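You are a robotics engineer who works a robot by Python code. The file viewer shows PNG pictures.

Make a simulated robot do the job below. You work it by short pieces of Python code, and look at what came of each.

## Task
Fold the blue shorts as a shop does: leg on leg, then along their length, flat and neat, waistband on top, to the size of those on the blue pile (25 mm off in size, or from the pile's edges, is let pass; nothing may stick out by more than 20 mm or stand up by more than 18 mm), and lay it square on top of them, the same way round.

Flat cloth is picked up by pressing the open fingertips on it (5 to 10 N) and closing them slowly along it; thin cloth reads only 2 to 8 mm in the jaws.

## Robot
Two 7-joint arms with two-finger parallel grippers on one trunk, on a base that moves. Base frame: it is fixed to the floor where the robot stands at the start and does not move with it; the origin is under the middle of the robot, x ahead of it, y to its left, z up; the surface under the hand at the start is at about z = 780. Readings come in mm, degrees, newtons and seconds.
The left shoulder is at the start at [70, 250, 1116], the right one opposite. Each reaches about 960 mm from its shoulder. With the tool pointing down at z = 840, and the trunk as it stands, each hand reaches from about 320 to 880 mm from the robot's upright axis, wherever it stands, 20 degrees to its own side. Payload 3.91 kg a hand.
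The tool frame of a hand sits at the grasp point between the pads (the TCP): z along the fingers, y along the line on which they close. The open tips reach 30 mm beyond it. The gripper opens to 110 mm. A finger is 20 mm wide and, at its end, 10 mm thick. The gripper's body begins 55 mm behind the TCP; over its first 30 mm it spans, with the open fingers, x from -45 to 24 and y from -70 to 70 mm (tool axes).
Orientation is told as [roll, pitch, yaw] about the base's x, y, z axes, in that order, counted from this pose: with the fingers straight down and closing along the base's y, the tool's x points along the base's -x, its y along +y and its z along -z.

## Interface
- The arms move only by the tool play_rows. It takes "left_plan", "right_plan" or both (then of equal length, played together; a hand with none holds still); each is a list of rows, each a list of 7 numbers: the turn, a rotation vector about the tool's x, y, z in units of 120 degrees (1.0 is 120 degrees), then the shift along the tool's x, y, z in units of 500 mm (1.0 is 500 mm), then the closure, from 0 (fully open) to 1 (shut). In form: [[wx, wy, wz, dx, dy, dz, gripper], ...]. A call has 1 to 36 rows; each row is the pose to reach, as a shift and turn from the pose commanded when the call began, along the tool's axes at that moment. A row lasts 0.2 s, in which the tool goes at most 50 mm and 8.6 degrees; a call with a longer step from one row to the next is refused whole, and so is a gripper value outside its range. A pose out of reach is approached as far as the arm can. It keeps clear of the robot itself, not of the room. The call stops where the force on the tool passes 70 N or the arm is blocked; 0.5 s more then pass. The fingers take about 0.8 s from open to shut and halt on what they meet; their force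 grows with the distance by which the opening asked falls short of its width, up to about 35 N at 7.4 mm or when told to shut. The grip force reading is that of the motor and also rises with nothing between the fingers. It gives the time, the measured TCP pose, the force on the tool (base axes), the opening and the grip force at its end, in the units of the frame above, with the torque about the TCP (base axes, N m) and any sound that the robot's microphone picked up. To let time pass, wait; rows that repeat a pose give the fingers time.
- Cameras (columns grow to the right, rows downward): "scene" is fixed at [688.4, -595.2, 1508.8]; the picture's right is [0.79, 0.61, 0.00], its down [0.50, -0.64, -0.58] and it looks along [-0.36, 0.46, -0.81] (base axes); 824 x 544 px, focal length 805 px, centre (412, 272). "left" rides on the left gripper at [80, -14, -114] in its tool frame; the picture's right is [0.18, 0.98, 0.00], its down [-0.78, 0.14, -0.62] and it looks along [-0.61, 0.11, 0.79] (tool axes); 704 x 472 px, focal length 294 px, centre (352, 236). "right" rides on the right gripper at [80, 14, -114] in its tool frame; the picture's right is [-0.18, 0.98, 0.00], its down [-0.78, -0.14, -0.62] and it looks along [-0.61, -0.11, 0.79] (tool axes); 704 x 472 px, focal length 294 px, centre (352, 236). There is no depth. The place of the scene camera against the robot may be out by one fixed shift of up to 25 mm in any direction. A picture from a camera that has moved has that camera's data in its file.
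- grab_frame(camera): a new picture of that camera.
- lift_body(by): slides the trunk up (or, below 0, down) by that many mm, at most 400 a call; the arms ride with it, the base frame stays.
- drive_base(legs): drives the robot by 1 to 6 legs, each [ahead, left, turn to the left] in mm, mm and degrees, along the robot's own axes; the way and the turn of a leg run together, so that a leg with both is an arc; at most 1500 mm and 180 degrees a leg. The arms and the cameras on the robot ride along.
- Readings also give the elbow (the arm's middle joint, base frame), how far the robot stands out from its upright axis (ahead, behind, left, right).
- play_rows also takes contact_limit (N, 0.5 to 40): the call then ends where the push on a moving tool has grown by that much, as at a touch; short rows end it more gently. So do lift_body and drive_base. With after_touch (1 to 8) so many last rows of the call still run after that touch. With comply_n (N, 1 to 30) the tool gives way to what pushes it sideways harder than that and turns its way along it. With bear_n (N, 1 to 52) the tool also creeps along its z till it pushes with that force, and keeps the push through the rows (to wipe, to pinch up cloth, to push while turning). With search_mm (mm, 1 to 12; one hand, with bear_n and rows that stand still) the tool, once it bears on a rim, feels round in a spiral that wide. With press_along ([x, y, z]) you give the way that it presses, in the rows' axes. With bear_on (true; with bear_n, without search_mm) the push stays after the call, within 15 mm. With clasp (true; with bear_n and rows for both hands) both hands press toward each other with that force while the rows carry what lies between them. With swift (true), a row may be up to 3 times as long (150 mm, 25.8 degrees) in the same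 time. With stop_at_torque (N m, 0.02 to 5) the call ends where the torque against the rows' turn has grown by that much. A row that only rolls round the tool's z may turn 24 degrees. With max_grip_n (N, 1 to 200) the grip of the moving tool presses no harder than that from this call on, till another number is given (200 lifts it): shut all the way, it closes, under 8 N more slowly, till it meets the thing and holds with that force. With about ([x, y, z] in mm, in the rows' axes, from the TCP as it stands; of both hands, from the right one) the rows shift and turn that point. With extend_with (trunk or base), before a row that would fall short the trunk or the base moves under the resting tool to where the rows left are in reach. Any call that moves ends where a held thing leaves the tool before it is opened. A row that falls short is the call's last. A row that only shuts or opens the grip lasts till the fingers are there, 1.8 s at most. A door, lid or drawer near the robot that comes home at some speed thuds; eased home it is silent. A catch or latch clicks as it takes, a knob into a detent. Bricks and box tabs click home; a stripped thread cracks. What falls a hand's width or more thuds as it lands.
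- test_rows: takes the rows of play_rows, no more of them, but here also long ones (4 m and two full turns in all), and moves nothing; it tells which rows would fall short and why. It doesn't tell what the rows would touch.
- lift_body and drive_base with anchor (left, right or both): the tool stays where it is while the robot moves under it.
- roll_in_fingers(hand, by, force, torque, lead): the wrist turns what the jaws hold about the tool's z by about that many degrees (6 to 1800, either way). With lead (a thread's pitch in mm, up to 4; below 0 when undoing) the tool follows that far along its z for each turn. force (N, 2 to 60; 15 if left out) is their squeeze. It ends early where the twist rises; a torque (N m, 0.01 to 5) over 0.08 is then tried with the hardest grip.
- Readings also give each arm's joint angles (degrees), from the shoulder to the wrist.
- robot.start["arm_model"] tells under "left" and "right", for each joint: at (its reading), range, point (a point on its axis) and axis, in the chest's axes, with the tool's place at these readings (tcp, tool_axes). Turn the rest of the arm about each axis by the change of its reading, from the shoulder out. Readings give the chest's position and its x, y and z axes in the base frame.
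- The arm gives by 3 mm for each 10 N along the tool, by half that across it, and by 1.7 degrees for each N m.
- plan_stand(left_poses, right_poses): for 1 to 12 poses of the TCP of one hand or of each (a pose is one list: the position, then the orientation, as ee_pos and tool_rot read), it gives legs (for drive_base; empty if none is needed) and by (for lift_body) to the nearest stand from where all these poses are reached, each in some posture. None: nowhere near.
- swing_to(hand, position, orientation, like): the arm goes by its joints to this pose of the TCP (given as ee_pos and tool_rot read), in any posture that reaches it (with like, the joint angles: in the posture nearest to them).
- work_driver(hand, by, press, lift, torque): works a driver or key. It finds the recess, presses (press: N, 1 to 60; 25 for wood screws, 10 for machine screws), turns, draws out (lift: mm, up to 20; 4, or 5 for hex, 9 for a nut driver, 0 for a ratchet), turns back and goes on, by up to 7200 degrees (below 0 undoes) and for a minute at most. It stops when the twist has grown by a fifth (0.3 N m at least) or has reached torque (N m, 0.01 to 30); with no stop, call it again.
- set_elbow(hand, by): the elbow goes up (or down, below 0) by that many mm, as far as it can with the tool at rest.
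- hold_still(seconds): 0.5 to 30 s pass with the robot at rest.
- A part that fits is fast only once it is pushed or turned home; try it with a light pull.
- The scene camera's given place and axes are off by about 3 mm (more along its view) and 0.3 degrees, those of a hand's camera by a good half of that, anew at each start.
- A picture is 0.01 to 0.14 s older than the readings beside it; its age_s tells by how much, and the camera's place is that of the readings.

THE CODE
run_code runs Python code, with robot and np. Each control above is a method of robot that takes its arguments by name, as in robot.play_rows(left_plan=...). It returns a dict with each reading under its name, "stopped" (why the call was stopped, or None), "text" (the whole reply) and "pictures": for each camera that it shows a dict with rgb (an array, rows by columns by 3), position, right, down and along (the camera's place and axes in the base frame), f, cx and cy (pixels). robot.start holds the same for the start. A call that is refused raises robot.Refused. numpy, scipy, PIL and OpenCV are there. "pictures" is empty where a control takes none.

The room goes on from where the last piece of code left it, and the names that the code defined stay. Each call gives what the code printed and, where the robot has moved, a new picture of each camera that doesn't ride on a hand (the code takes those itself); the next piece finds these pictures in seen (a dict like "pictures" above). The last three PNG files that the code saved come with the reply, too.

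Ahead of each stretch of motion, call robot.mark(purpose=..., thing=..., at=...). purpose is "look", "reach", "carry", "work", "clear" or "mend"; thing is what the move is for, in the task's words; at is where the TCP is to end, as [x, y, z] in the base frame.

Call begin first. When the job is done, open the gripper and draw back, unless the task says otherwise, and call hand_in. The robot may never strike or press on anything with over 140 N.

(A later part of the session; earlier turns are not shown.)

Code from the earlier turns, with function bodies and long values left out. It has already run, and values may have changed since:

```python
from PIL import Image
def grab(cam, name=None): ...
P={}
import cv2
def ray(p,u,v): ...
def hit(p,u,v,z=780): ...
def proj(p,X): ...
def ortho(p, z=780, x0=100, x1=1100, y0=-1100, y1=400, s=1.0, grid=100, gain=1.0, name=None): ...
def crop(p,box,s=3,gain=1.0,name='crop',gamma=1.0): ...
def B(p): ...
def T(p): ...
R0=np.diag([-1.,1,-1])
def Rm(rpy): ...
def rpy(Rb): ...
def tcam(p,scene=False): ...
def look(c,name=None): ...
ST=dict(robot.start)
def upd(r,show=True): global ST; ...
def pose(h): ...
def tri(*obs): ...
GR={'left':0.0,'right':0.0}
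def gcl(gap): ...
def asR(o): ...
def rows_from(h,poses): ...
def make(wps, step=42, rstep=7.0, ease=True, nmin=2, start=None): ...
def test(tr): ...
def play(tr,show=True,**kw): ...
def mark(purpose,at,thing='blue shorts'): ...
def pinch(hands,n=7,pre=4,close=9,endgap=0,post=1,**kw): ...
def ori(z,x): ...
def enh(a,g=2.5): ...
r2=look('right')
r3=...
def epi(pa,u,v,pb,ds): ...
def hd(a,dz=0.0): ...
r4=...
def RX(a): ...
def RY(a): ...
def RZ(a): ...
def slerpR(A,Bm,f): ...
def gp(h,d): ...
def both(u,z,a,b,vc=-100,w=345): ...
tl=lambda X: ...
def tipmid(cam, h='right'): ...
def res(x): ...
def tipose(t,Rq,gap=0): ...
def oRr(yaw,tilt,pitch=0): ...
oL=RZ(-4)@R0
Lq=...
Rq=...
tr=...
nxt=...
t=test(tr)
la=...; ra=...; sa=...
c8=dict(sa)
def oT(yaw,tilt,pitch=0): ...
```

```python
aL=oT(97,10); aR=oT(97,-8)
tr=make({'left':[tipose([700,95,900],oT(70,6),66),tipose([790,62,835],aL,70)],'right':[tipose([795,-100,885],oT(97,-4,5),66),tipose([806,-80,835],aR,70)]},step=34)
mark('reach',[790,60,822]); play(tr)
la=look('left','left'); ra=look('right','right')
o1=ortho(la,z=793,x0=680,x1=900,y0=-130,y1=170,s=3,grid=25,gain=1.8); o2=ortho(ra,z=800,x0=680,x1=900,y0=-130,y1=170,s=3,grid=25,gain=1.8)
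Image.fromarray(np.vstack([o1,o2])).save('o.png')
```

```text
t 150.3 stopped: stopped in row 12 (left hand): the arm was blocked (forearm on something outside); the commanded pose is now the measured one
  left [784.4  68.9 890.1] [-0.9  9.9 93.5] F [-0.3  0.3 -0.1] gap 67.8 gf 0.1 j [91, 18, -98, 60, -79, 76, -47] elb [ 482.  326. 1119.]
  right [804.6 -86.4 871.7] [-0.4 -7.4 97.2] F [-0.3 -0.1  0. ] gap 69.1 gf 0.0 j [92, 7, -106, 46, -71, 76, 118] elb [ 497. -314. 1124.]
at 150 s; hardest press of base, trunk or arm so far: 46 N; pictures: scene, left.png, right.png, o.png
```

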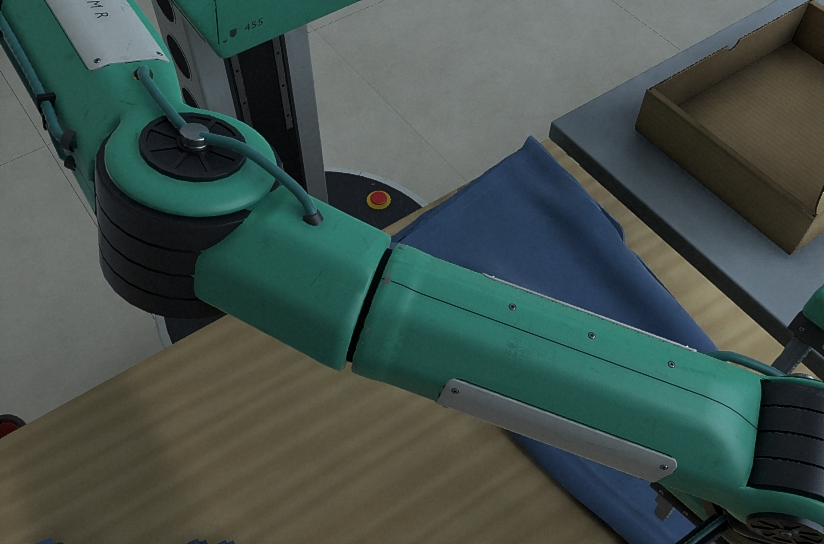

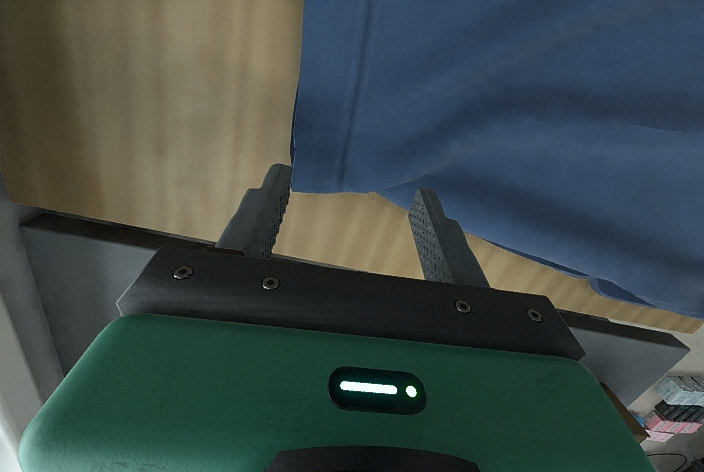

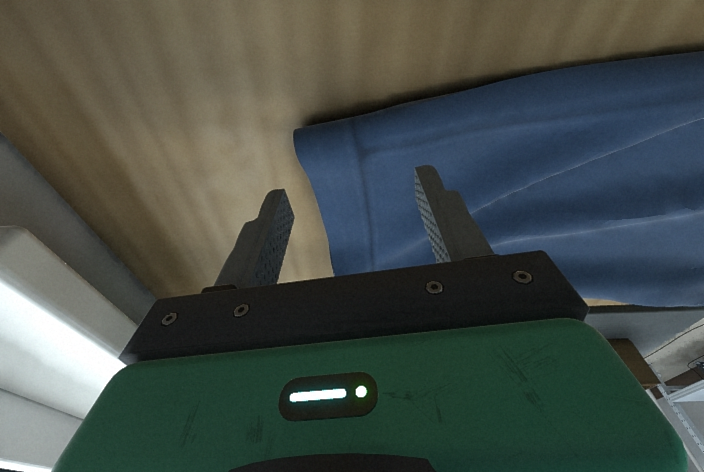

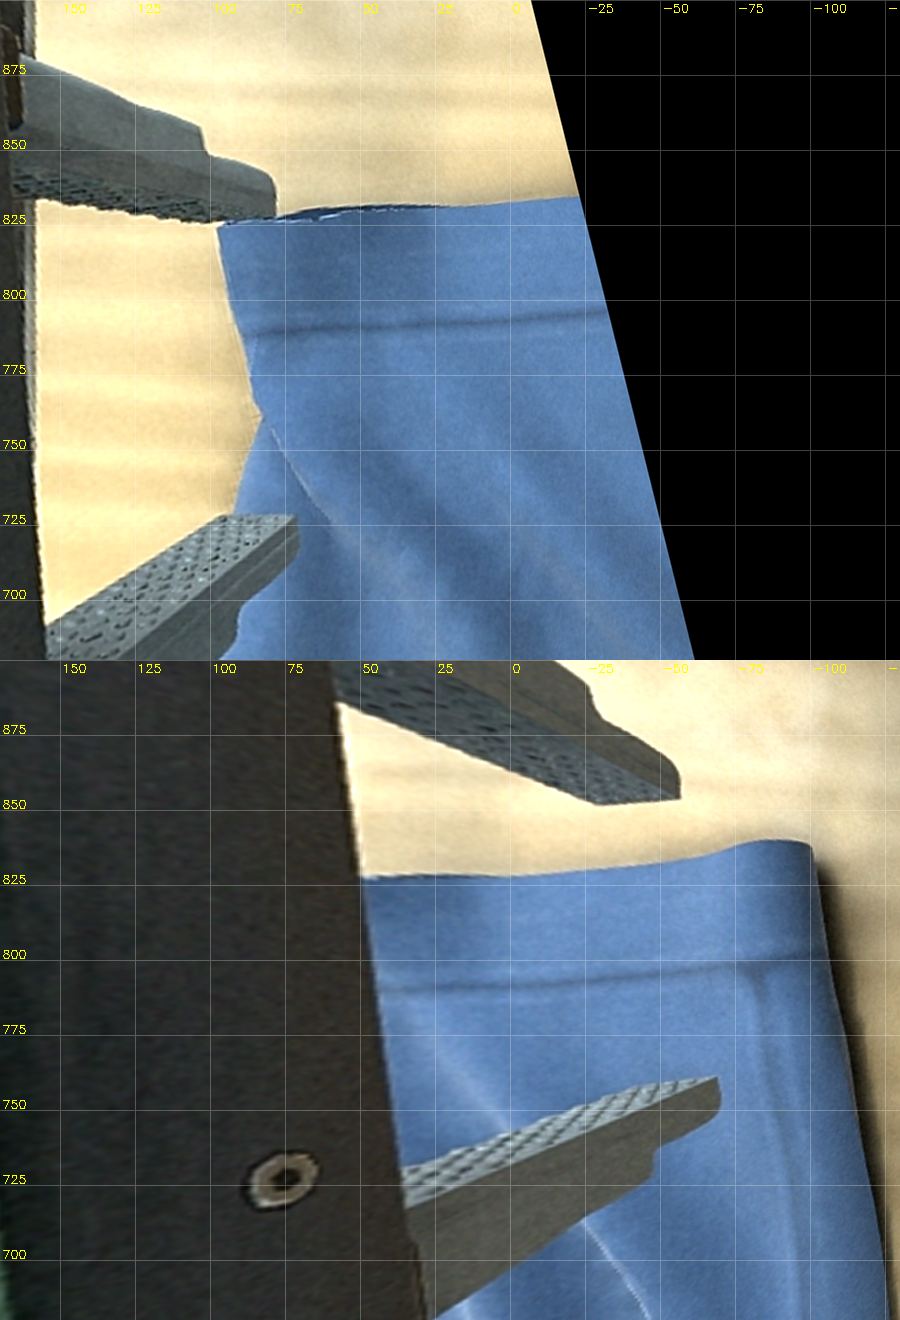

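```python
print(tri((r3,348.5,64),(r2,263,97)))
print(tri((r3,348.5,64),(r4,699,96)))
crop(r2,(220,70,340,270),5,1.6,'c1'); crop(r4,(560,60,704,300),4,1.6,'c2')
s_=look('scene')
d=np.abs(cv2.GaussianBlur(s_['rgb'],(5,5),0).astype(int)-cv2.GaussianBlur(P['scene']['rgb'],(5,5),0).astype(int)).sum(2)
Image.fromarray(np.hstack([s_['rgb'][0:270,600:824],P['scene']['rgb'][0:270,600:824]])).resize((1344,810)).save('c3.png')
```

```text
(array([ 644.7,  516.4, 1130.6]), [[0.0, -0.4], [0.0, 0.4]])
(array([ 631. ,  226.6, 1096.3]), [[5.6, 20.8], [3.4, -43.7]])
at 150 s; hardest press of base, trunk or arm so far: 46 N; pictures: c1.png, c2.png, c3.png
```

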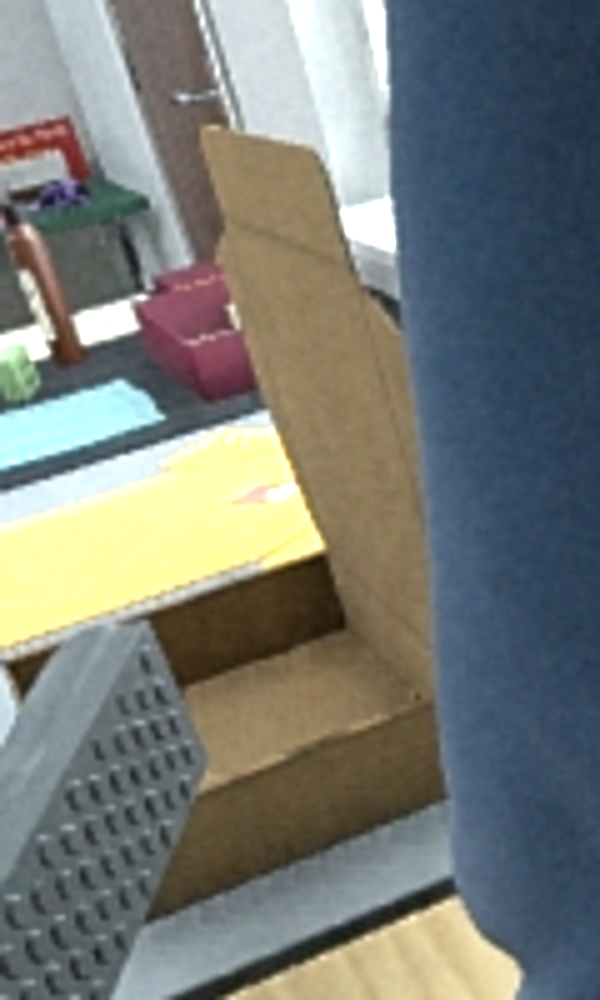

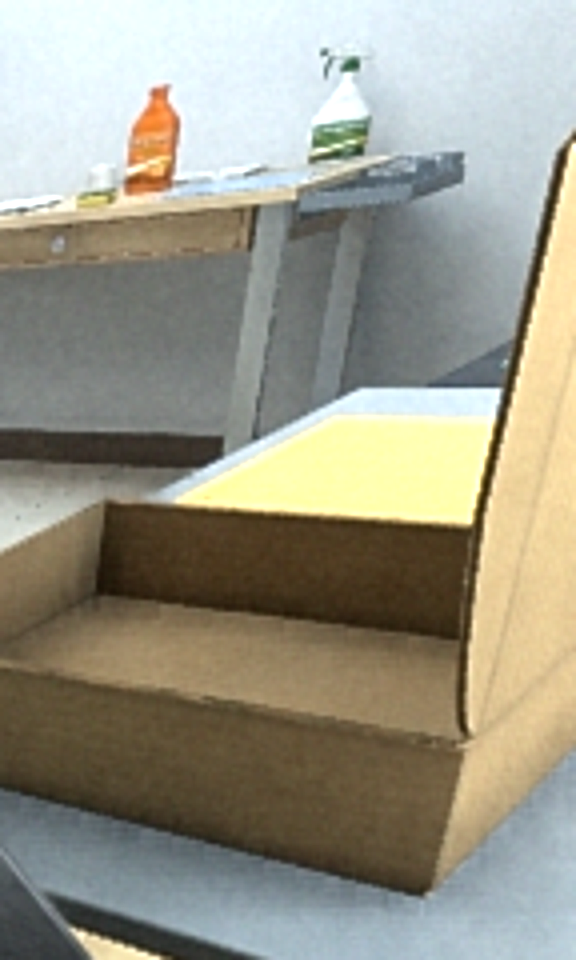

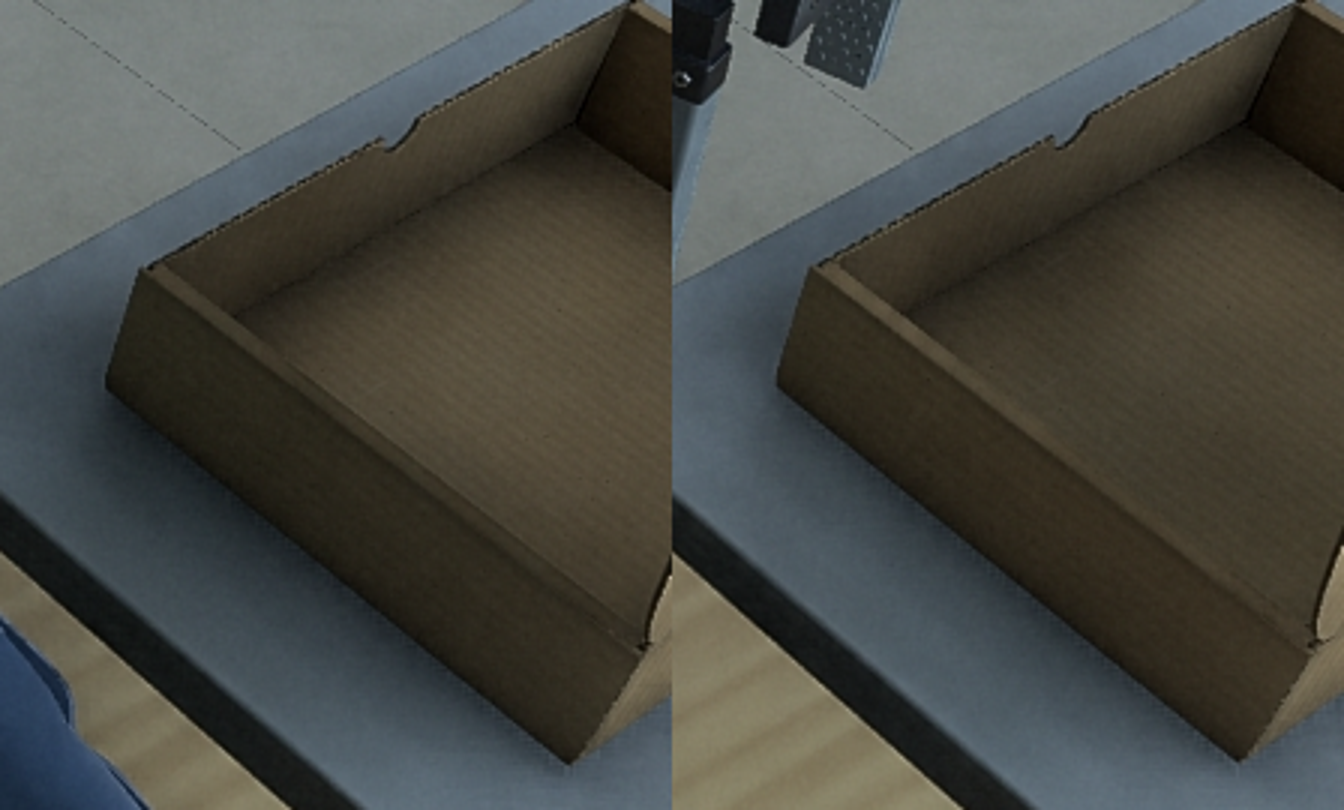

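```python
mark('mend',pose('left')[0])
upd(robot.set_elbow(hand='left',by=110))
upd(robot.drive_base(legs=[[25,-125,0]],anchor='both'))
def forearm(h='left',u=640):
    p,Rr=pose(h); w=p-190*Rr[:,2]; e=T(ST[h+'_elbow']); return (e+(w-e)*(u-e[0])/(w[0]-e[0])).round()
print(forearm(),T([*ST['robot x, y, heading'][:2],0]))
```

```text
t 151.8 stopped: None
  left [784.   68.1 890.7] [-1.4  9.8 93.4] F [-0.3 -0.1  0. ] gap 67.8 gf 0.1 j [109, 9, -140, 60, -37, 57, -59] elb [ 476.  266. 1232.]
  right [804.5 -87.  871.7] [-0.4 -7.4 97.2] F [-0.4 -0.2  0.1] gap 69.1 gf 0.1 j [92, 7, -106, 45, -71, 76, 118] elb [ 497. -314. 1124.]
t 155.3 stopped: None
  left [783.5  71.3 889.9] [-1.  10.1 93.5] F [-0.3  0.2 -0.3] gap 67.8 gf 0.1 j [114, 22, -144, 70, -40, 55, -65] elb [ 471.  237. 1249.]
  right [804.4 -84.3 871.6] [-0.4 -7.4 97.2] F [-0.1 -0.1  0.3] gap 69.1 gf 0.0 j [91, -6, -106, 38, -71, 76, 124] elb [ 518. -343. 1116.]
[ 640.  164. 1154.] [  50.69802517 -154.25316931    0.        ]
at 155 s; hardest press of base, trunk or arm so far: 46 N; pictures: scene
```

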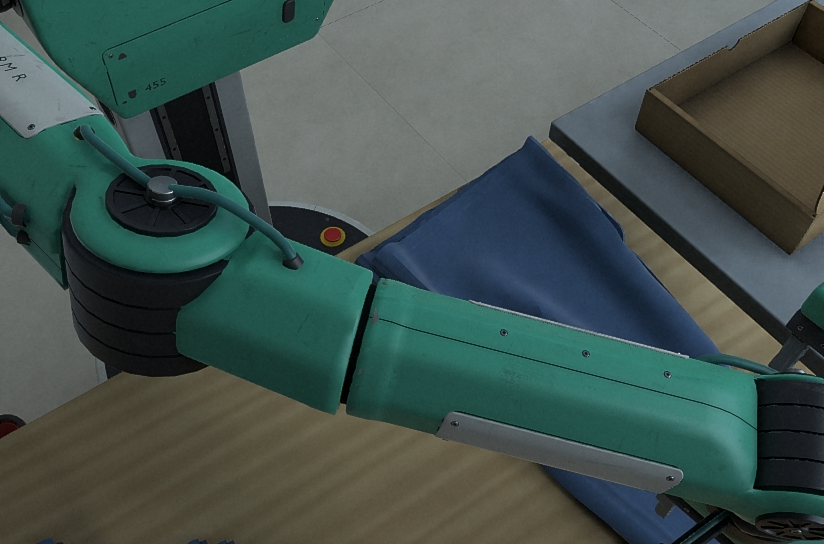

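```python
aL=oT(96,8); aR=oT(96,-8)
tr=make({'left':[tipose([786,56,820],aL,50),tipose([787,54,797],aL,50)],'right':[tipose([799,-76,820],aR,50),tipose([799,-74,797],aR,50)]},step=20)
t=test(tr)
def pinch(hands,n=8,pre=4,stepmm=6,post=3,**kw):
    gs={}
    for h in hands:
        g0=110*(1-GR[h]); gs[h]=[g0]*pre+list(np.arange(g0-stepmm,13,-stepmm))
    m=max(len(v) for v in gs.values())+post
    pl={h+'_plan':[[0,0,0,0,0,0,gcl(g)] for g in v+[0]*(m-len(v))] for h,v in gs.items()}
    for h in hands: GR[h]=1.0
    return upd(robot.play_rows(**pl,bear_n=n,**kw))
if 'every row' in t['text']:
    mark('reach',tr['left'][-1][0]); r=play(tr); print(forearm())
    la=look('left','left'); ra=look('right','right')
```

```text
5 rows: every row is in reach
t 156.8 stopped: None
  left [786.3  58.1 827. ] [-0.1  8.3 95.8] F [0.  0.3 0.4] gap 50.0 gf 0.4 j [102, 24, -131, 67, -55, 58, -56] elb [ 486.  245. 1181.]
  right [799.4 -78.  826.6] [ 0.1 -8.  96. ] F [-0.  -0.3  0.3] gap 50.2 gf 0.1 j [87, -7, -107, 36, -72, 74, 125] elb [ 516. -335. 1090.]
[ 640.  162. 1095.]
at 157 s; hardest press of base, trunk or arm so far: 46 N; pictures: scene, left.png, right.png
```

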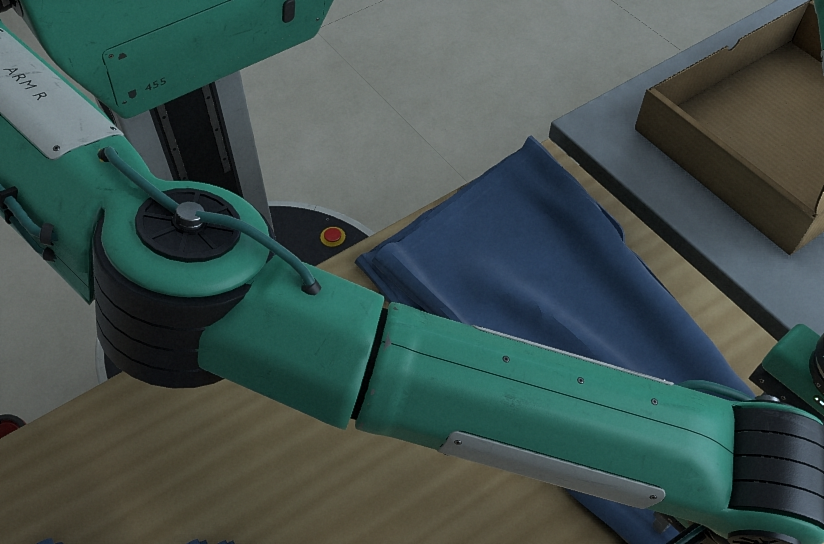

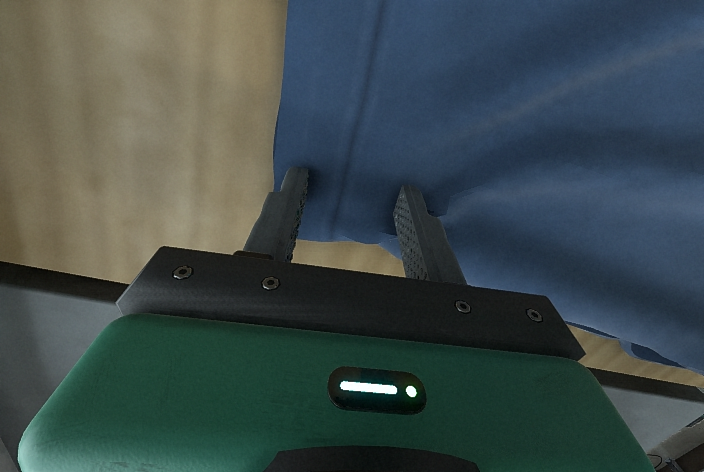

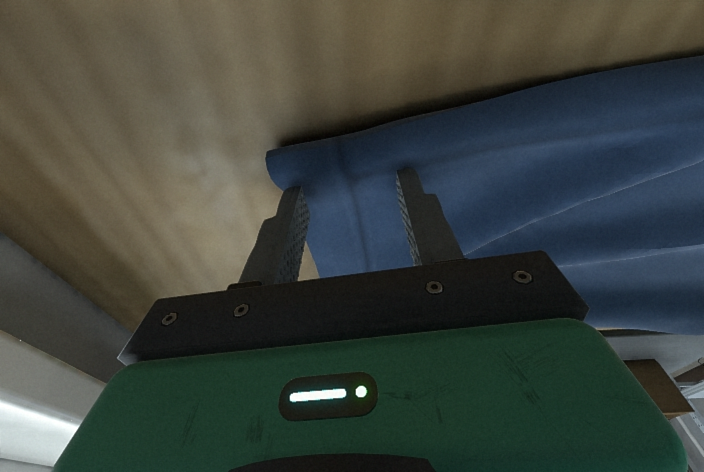

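```python
r=pinch(['left','right'],n=8,pre=5)
la=look('left'); ra=look('right')
crop(la,(200,80,520,280),4,2.2,'c1'); crop(ra,(200,80,520,280),4,2.4,'c2')
```

```text
t 165.8 stopped: None
  left [787.3  56.  820. ] [-0.1  8.2 95.9] F [1.3 0.7 8. ] gap 4.1 gf 4.2 j [101, 24, -131, 66, -56, 57, -56] elb [ 489.  242. 1174.]
  right [798.3 -75.3 812.6] [-0.1 -7.9 96.1] F [-0.4  1.   8.1] gap 8.1 gf 32.9 j [86, -8, -107, 34, -72, 73, 124] elb [ 513. -329. 1080.]
at 166 s; hardest press of base, trunk or arm so far: 46 N; pictures: scene, c1.png, c2.png
```

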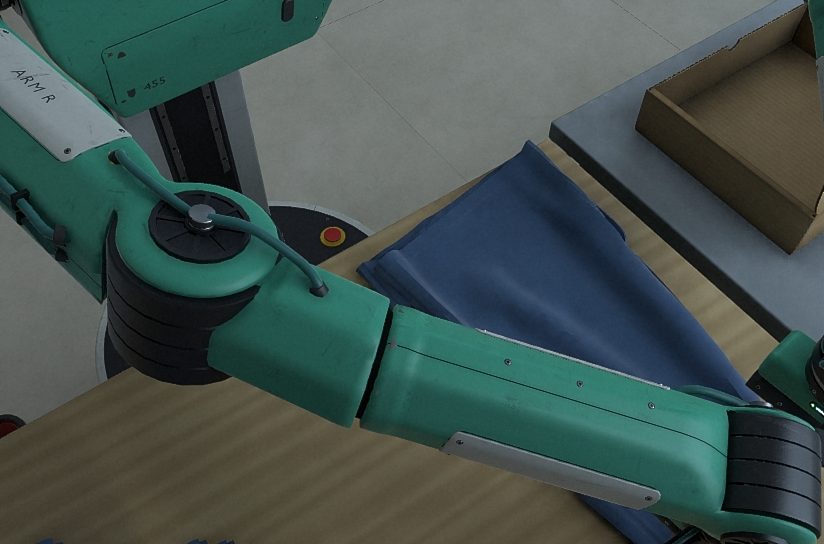

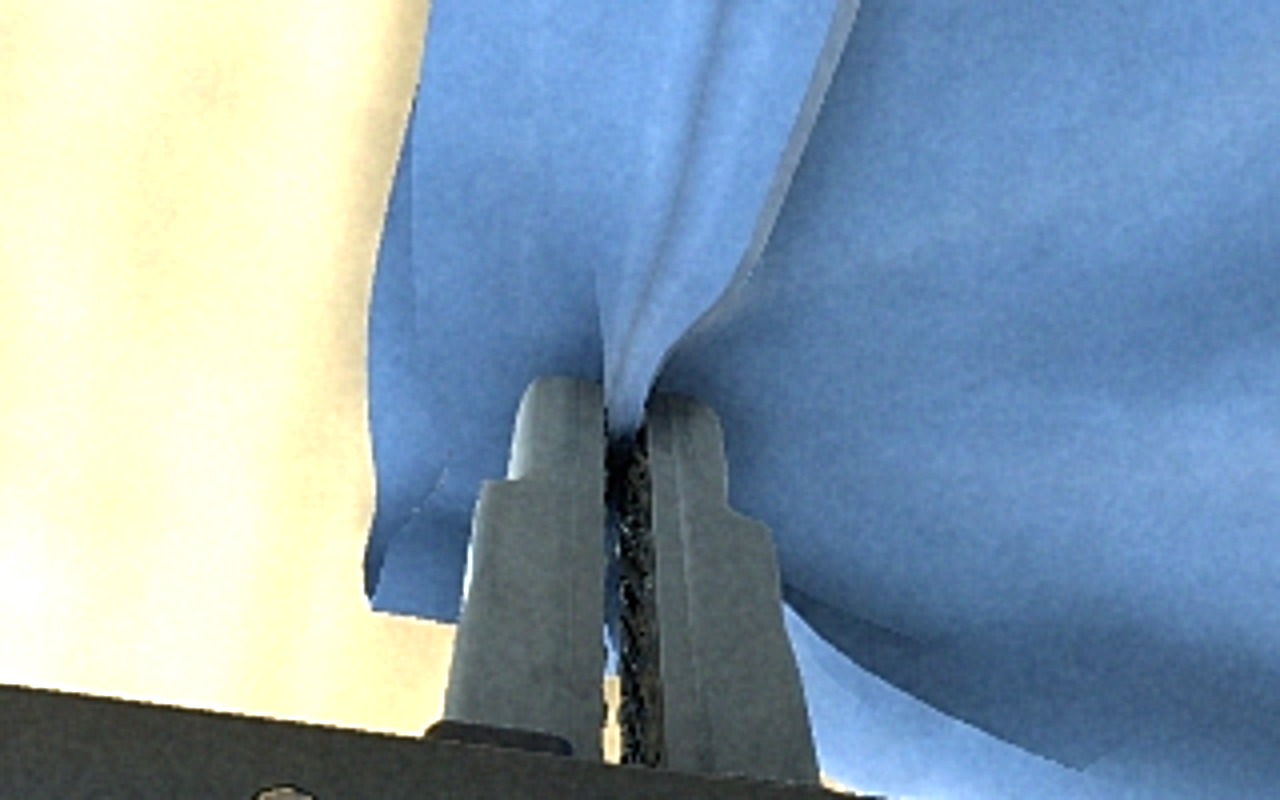

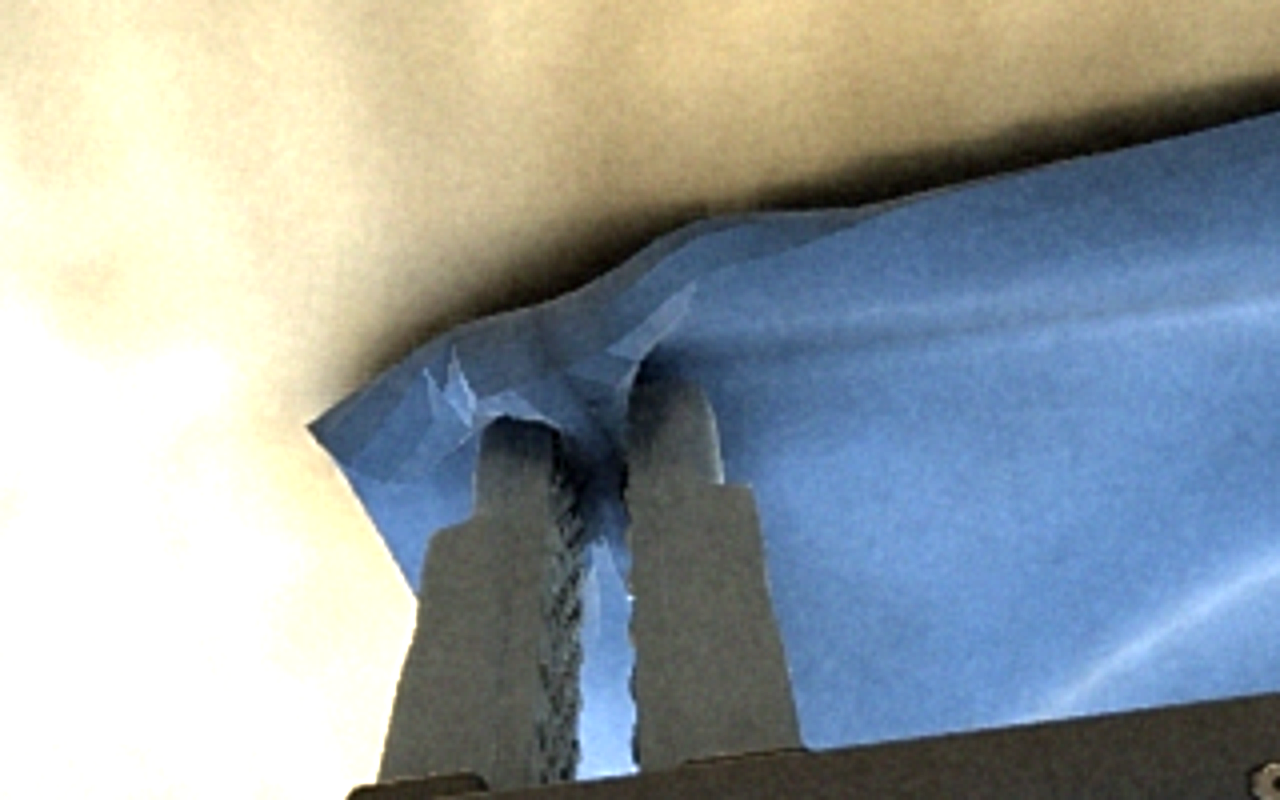

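```python
pL,RL=pose('left'); pR,RR=pose('right')
dd=[[0,0,1],[0,0,3],[-2,0,14],[-8,-1,35],[-16,-2,55],[-22,-3,66]]
mark('work',pL+dd[-1])
play({'left':[(pL+d,RL,1.0) for d in np.array(dd)],'right':[(pR+d,RR,1.0) for d in np.array(dd)]})
la=look('left'); ra=look('right'); print(forearm())
crop(la,(150,0,600,300),3,2.2,'c1'); crop(ra,(150,0,600,300),3,2.4,'c2')
```

```text
t 167.6 stopped: None
  left [764.7  53.2 882.3] [ 0.   7.9 95.9] F [-0.2 -0.5 -0.4] gap 2.7 gf 34.6 j [105, 29, -124, 75, -63, 64, -49] elb [ 469.  276. 1198.]
  right [777.2 -78.8 874.4] [-0.1 -8.  96.1] F [-0.4  0.6 -0.6] gap 7.0 gf 29.4 j [93, -2, -106, 48, -71, 74, 132] elb [ 521. -370. 1127.]
[ 640.  161. 1124.]
at 168 s; hardest press of base, trunk or arm so far: 46 N; pictures: scene, c1.png, c2.png
```

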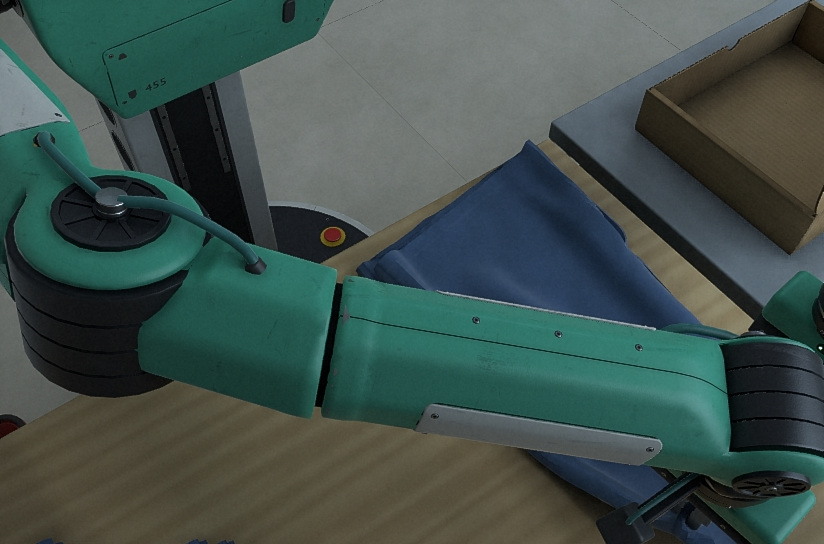

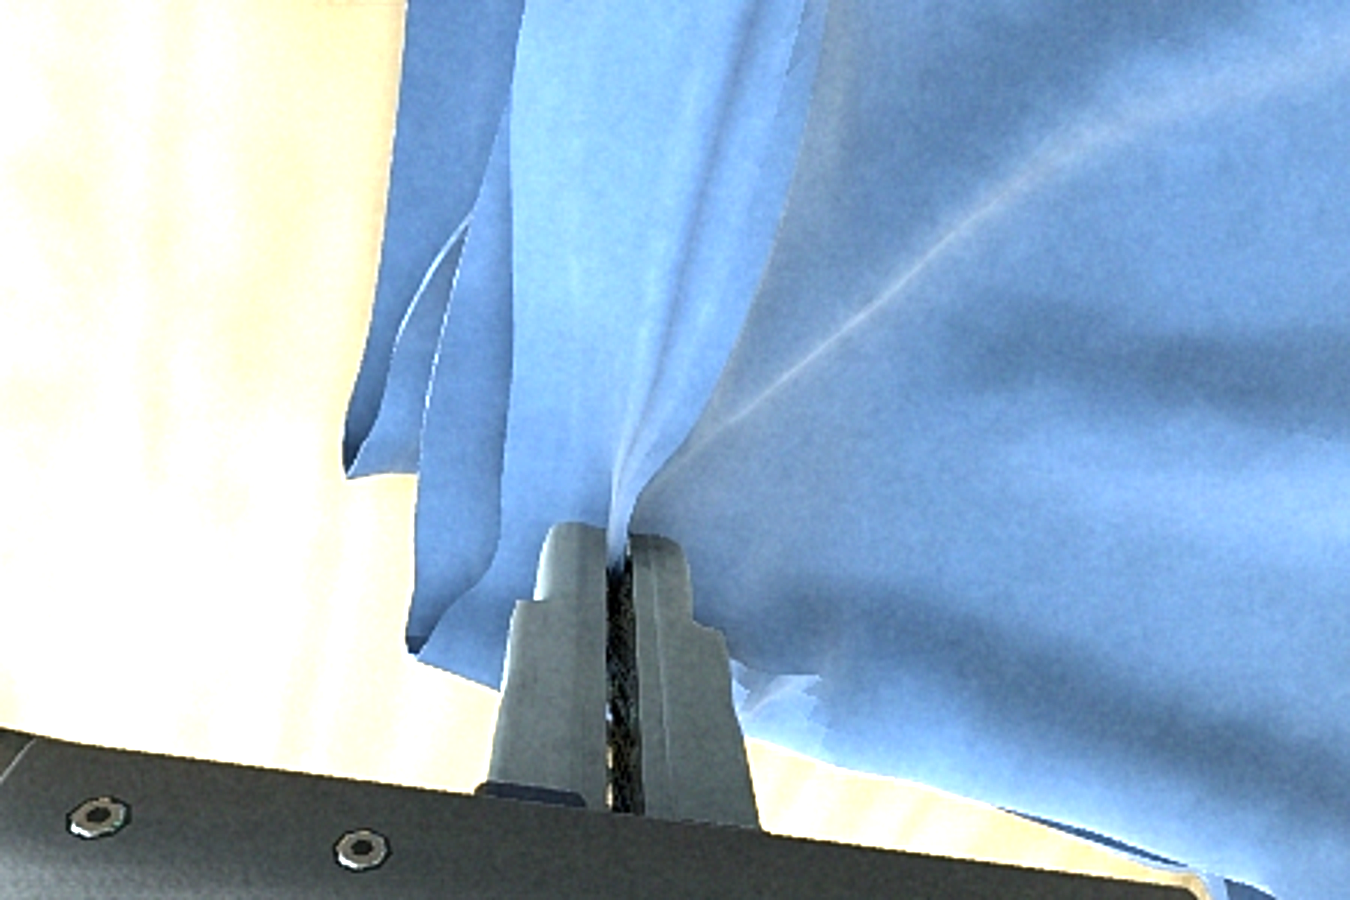

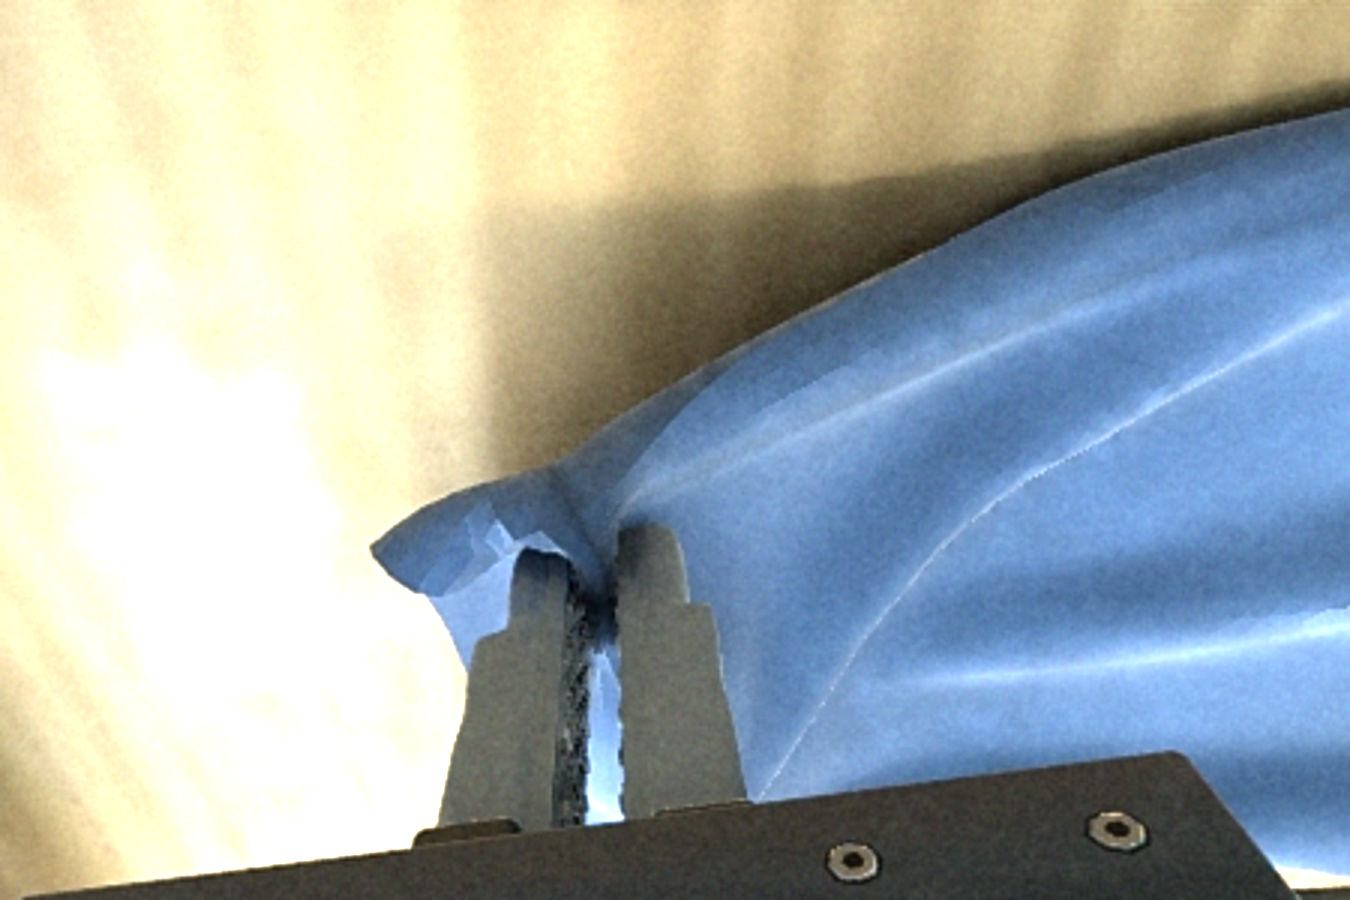

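```python
def oP(yaw,tilt,back): return RZ(yaw-90)@RY(back)@RZ(90)@RY(tilt)@R0   # back>0: the far finger is lower
ax=np.array([np.cos(np.radians(6)),np.sin(np.radians(6)),0])
dd=[[-14,-2,48],[-6,-1,27],[-1,0,12],[1,0,7]]
tr={'left':[(pL+d,RL,1.0) for d in np.array(dd)],'right':[(pR+d,RR,1.0) for d in np.array(dd)]}
for f,g_,zz in [(0.3,22,799),(0.65,45,801),(1,68,803),(1,68,806)]:
    Rq=oP(96,8,4.5*f); t_=np.array([788,53,zz])+ax*18*f
    tr['left'].append((t_-30*Rq[:,2],Rq,gcl(g_))); tr['right'].append((pR+[1,0,5],RR,1.0))
print(Rq[:,2].round(2),Rq[:,1].round(2))
mark('mend',tr['left'][-1][0]); play(tr); print(forearm())
la=look('left'); crop(la,(150,0,600,300),3,2.0,'c1')
ortho(la,z=790,x0=700,x1=880,y0=-30,y1=130,s=5,grid=20,gain=1.8,name='o');
```

```text
[-0.06 -0.15 -0.99] [-0.99 -0.1   0.08]
t 169.6 stopped: None
  left [808.   59.8 834.5] [ 4.8  8.2 96.7] F [-0.3  0.  -0.3] gap 67.8 gf 0.1 j [96, 23, -120, 56, -59, 70, -59] elb [ 496.  235. 1143.]
  right [799.6 -75.6 818.7] [-0.1 -7.9 96.1] F [-0.8  0.1  2.7] gap 7.3 gf 29.4 j [86, -8, -107, 35, -72, 73, 124] elb [ 514. -331. 1084.]
[ 640.  170. 1089.]
at 170 s; hardest press of base, trunk or arm so far: 46 N; pictures: scene, c1.png, o.png
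```

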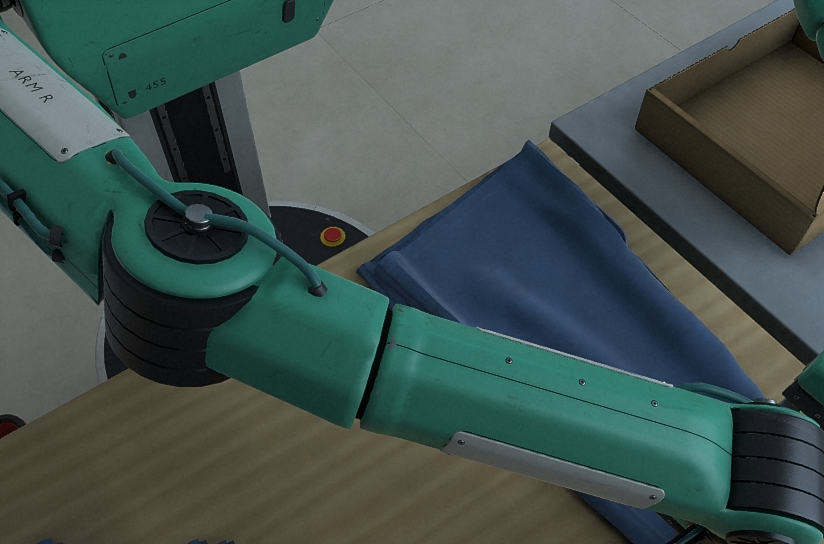

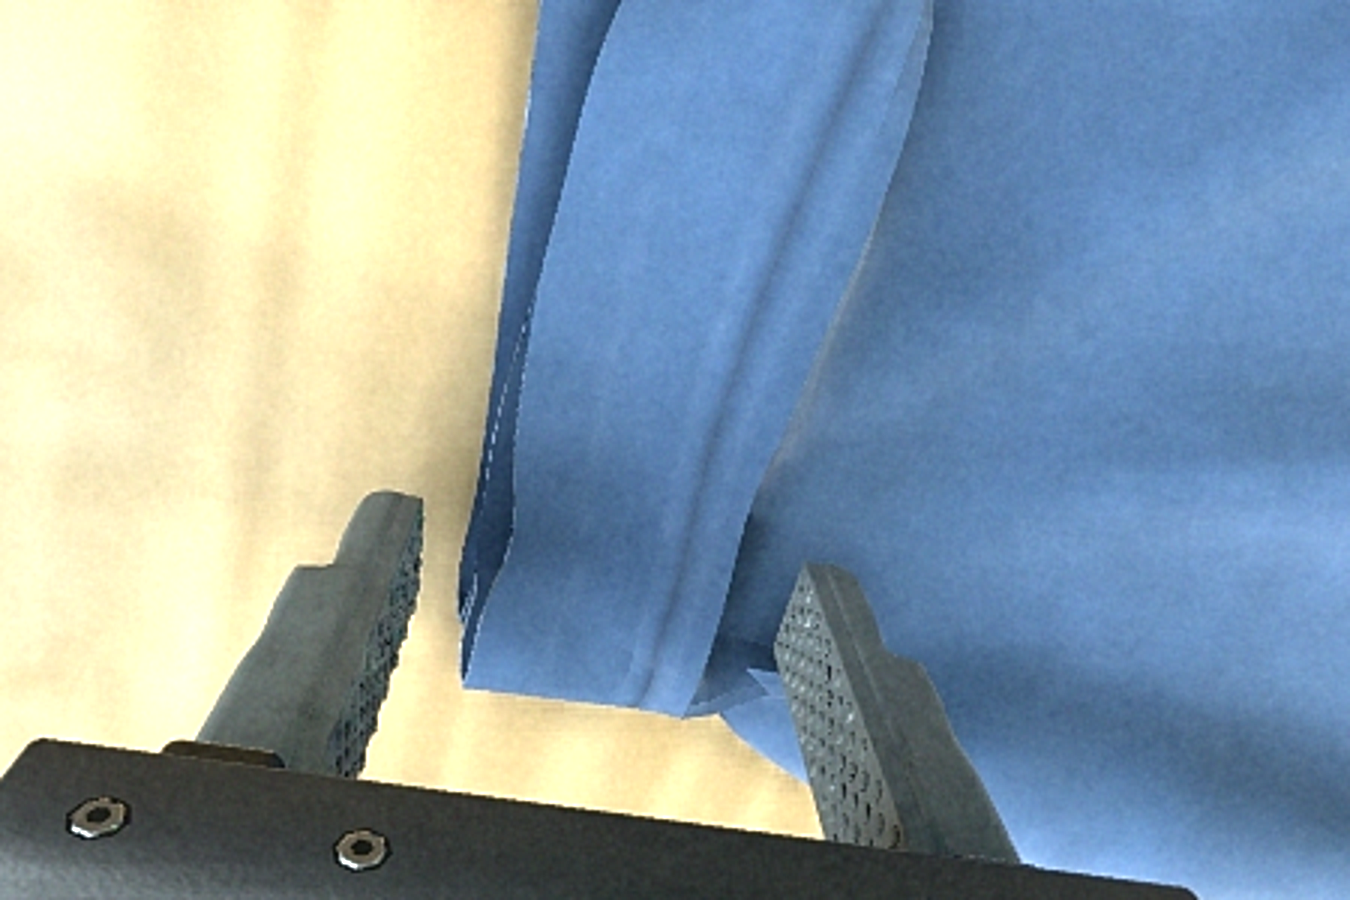

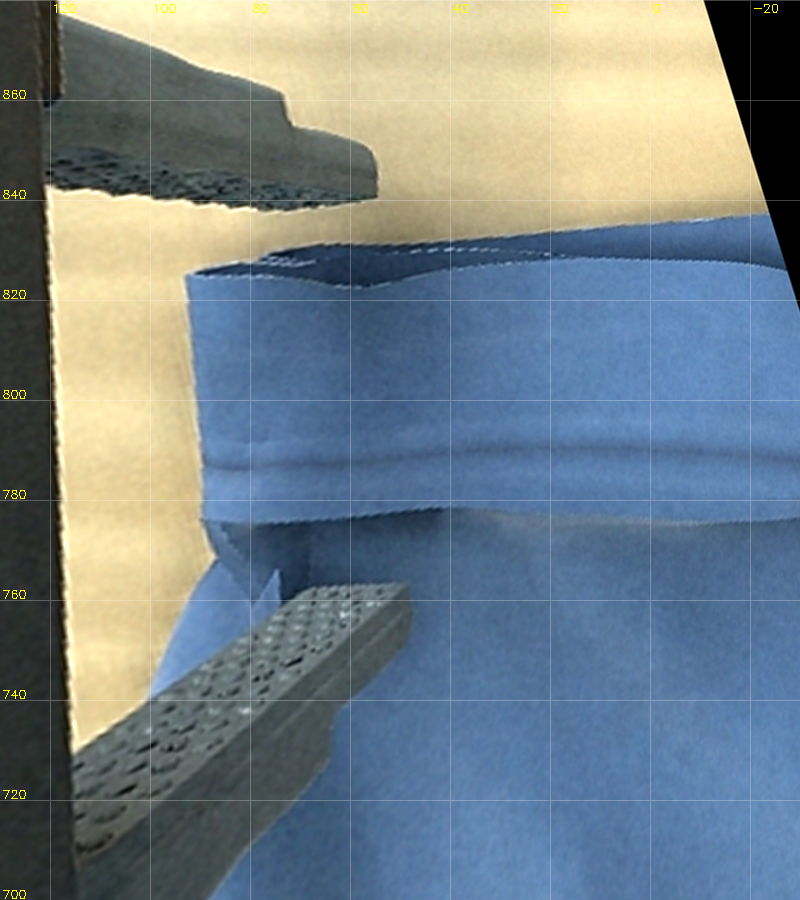

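```python
def plough(N,g,yaw,tilt,th,cap=13):
    back=min(cap,np.degrees(np.arcsin(min(1,th/(g+8)))))
    Rq=oP(yaw,tilt,back); far=-Rq[:,1]
    return (np.asarray(N,float)+far*g/2-30*Rq[:,2],Rq,gcl(g))
N=np.array([771,51,797.])
mark('mend',plough(N,0,96,8,6)[0])
play({'left':[plough(N+[0,0,5],68,96,8,6),plough(N,68,96,8,6)]},show=False)
seq=[68]*4+[62,56,50,44,38,32,26,20,14]
tr={'left':[plough(N,g_,96,8,6) for g_ in seq]}
e=plough(N,6,96,8,6); tr['left']+=[(e[0],e[1],1.0)]*3
r=play(tr,bear_n=9); print(forearm())
la=look('left'); crop(la,(200,80,520,280),4,2.2,'c1')
```

```text
t 173.8 stopped: None
  left [780.8  55.1 817.4] [13.1  7.9 97.8] F [2.5 1.5 8.5] gap 8.4 gf 34.3 j [94, 22, -119, 55, -56, 76, -60] elb [ 498.  231. 1127.]
  right [798.7 -75.  818.9] [-0.1 -7.9 96.1] F [-0.3  0.5  2.5] gap 7.0 gf 29.3 j [86, -8, -107, 35, -72, 73, 124] elb [ 514. -331. 1084.]
[ 640.  167. 1071.]
at 174 s; hardest press of base, trunk or arm so far: 46 N; pictures: scene, c1.png
```

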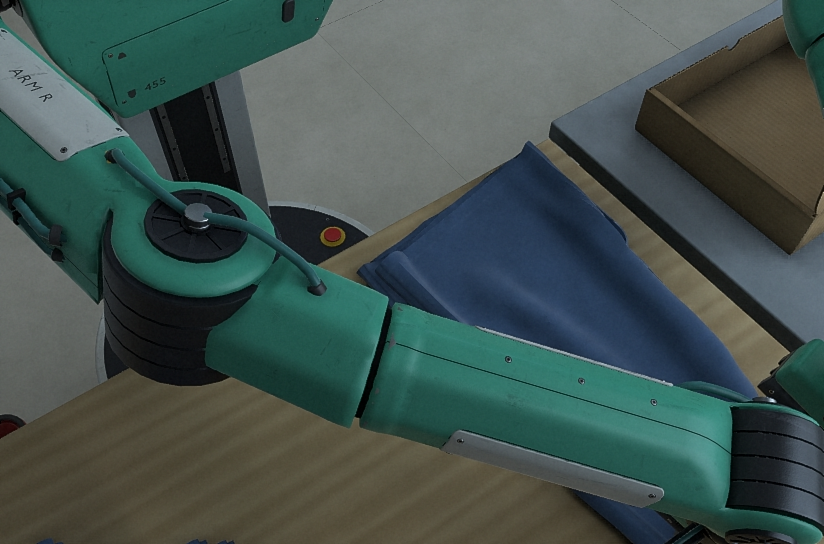

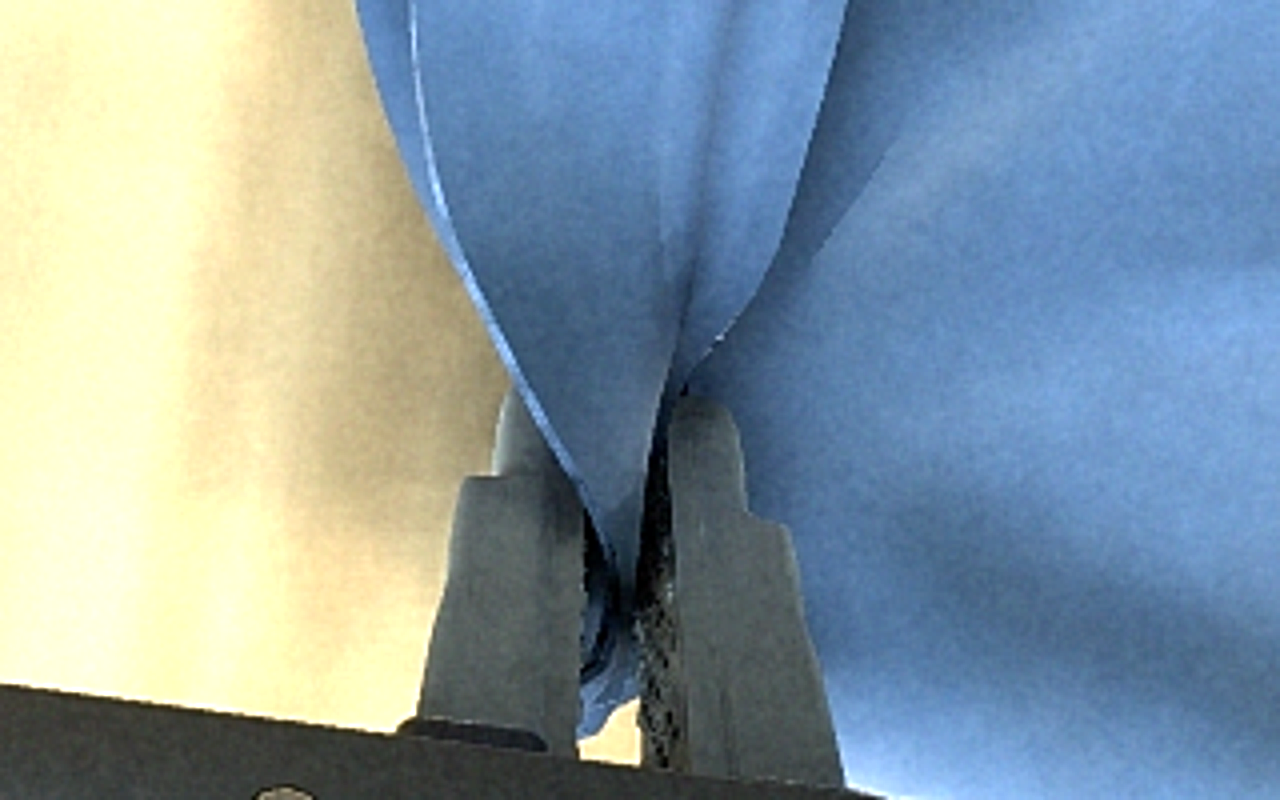

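```python
sa=look('scene')
print([hit(sa,*q,787).round()[:2] for q in [(357,271),(440,213),(528,142)]], hit(sa,378,262,795).round())
print(gp('left',30),gp('right',30))
Lp=[(768,50,815),(715,45,890),(650,38,950),(578,31,972),(492,23,912),(412,15,845),(356,9,806)]
Rp=[(792,-72,815),(735,-78,890),(666,-85,950),(590,-93,972),(501,-102,912),(420,-111,845),(363,-117,806)]
LE=[tipose(q,oP(96,8,b)) for q,b in zip(Lp,[12,8,4,0,0,4,8])]
RE=[tipose(q,oP(96,-8,b)) for q,b in zip(Rp,[0,0,0,0,0,0,0])]
trE=make({'left':LE,'right':RE},step=28); t=test(trE)
```

```text
[array([ 384., -139.]), array([372., -19.]), array([345., 134.])] [ 393. -117.  795.]
[774.60452416  50.2265978  788.45802762] [798.29057762 -70.84448313 789.18476136]
23 rows: right hand would fall short: row 21, 22, 23 (row 21: the arm would meet the robot's body; short by 16.0 mm and 0.0 degrees; another posture of the arm reaches the last pose; with extend_with the robot looks for a place from which the rows are in reach)
at 174 s; hardest press of base, trunk or arm so far: 46 N; pictures: scene
```

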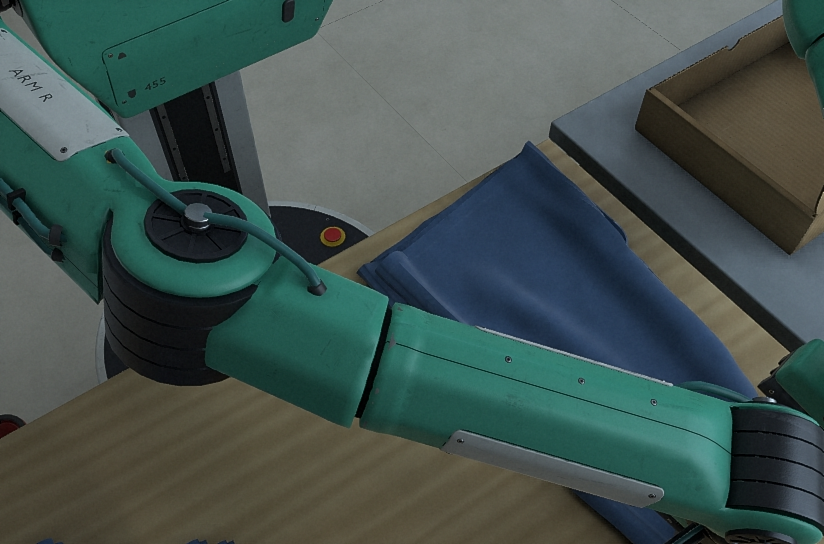

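```python
Lp[-1]=(358,9,806);Rp[-1]=(366,-116,806)
for bk in [8,13,18]:
    LE=[tipose(q,oP(96,8,b)) for q,b in zip(Lp,[12,9,6,5,7,10,13])]
    RE=[tipose(q,oP(96,-8,b*bk)) for q,b in zip(Rp,[0,0,0.1,0.3,0.5,0.8,1])]
    trE=make({'left':LE,'right':RE},step=28); t=test(trE)
    if 'every row' in t['text']: break
print(bk)
```

```text
22 rows: every row is in reach
8
at 174 s; hardest press of base, trunk or arm so far: 46 N; pictures: scene
```

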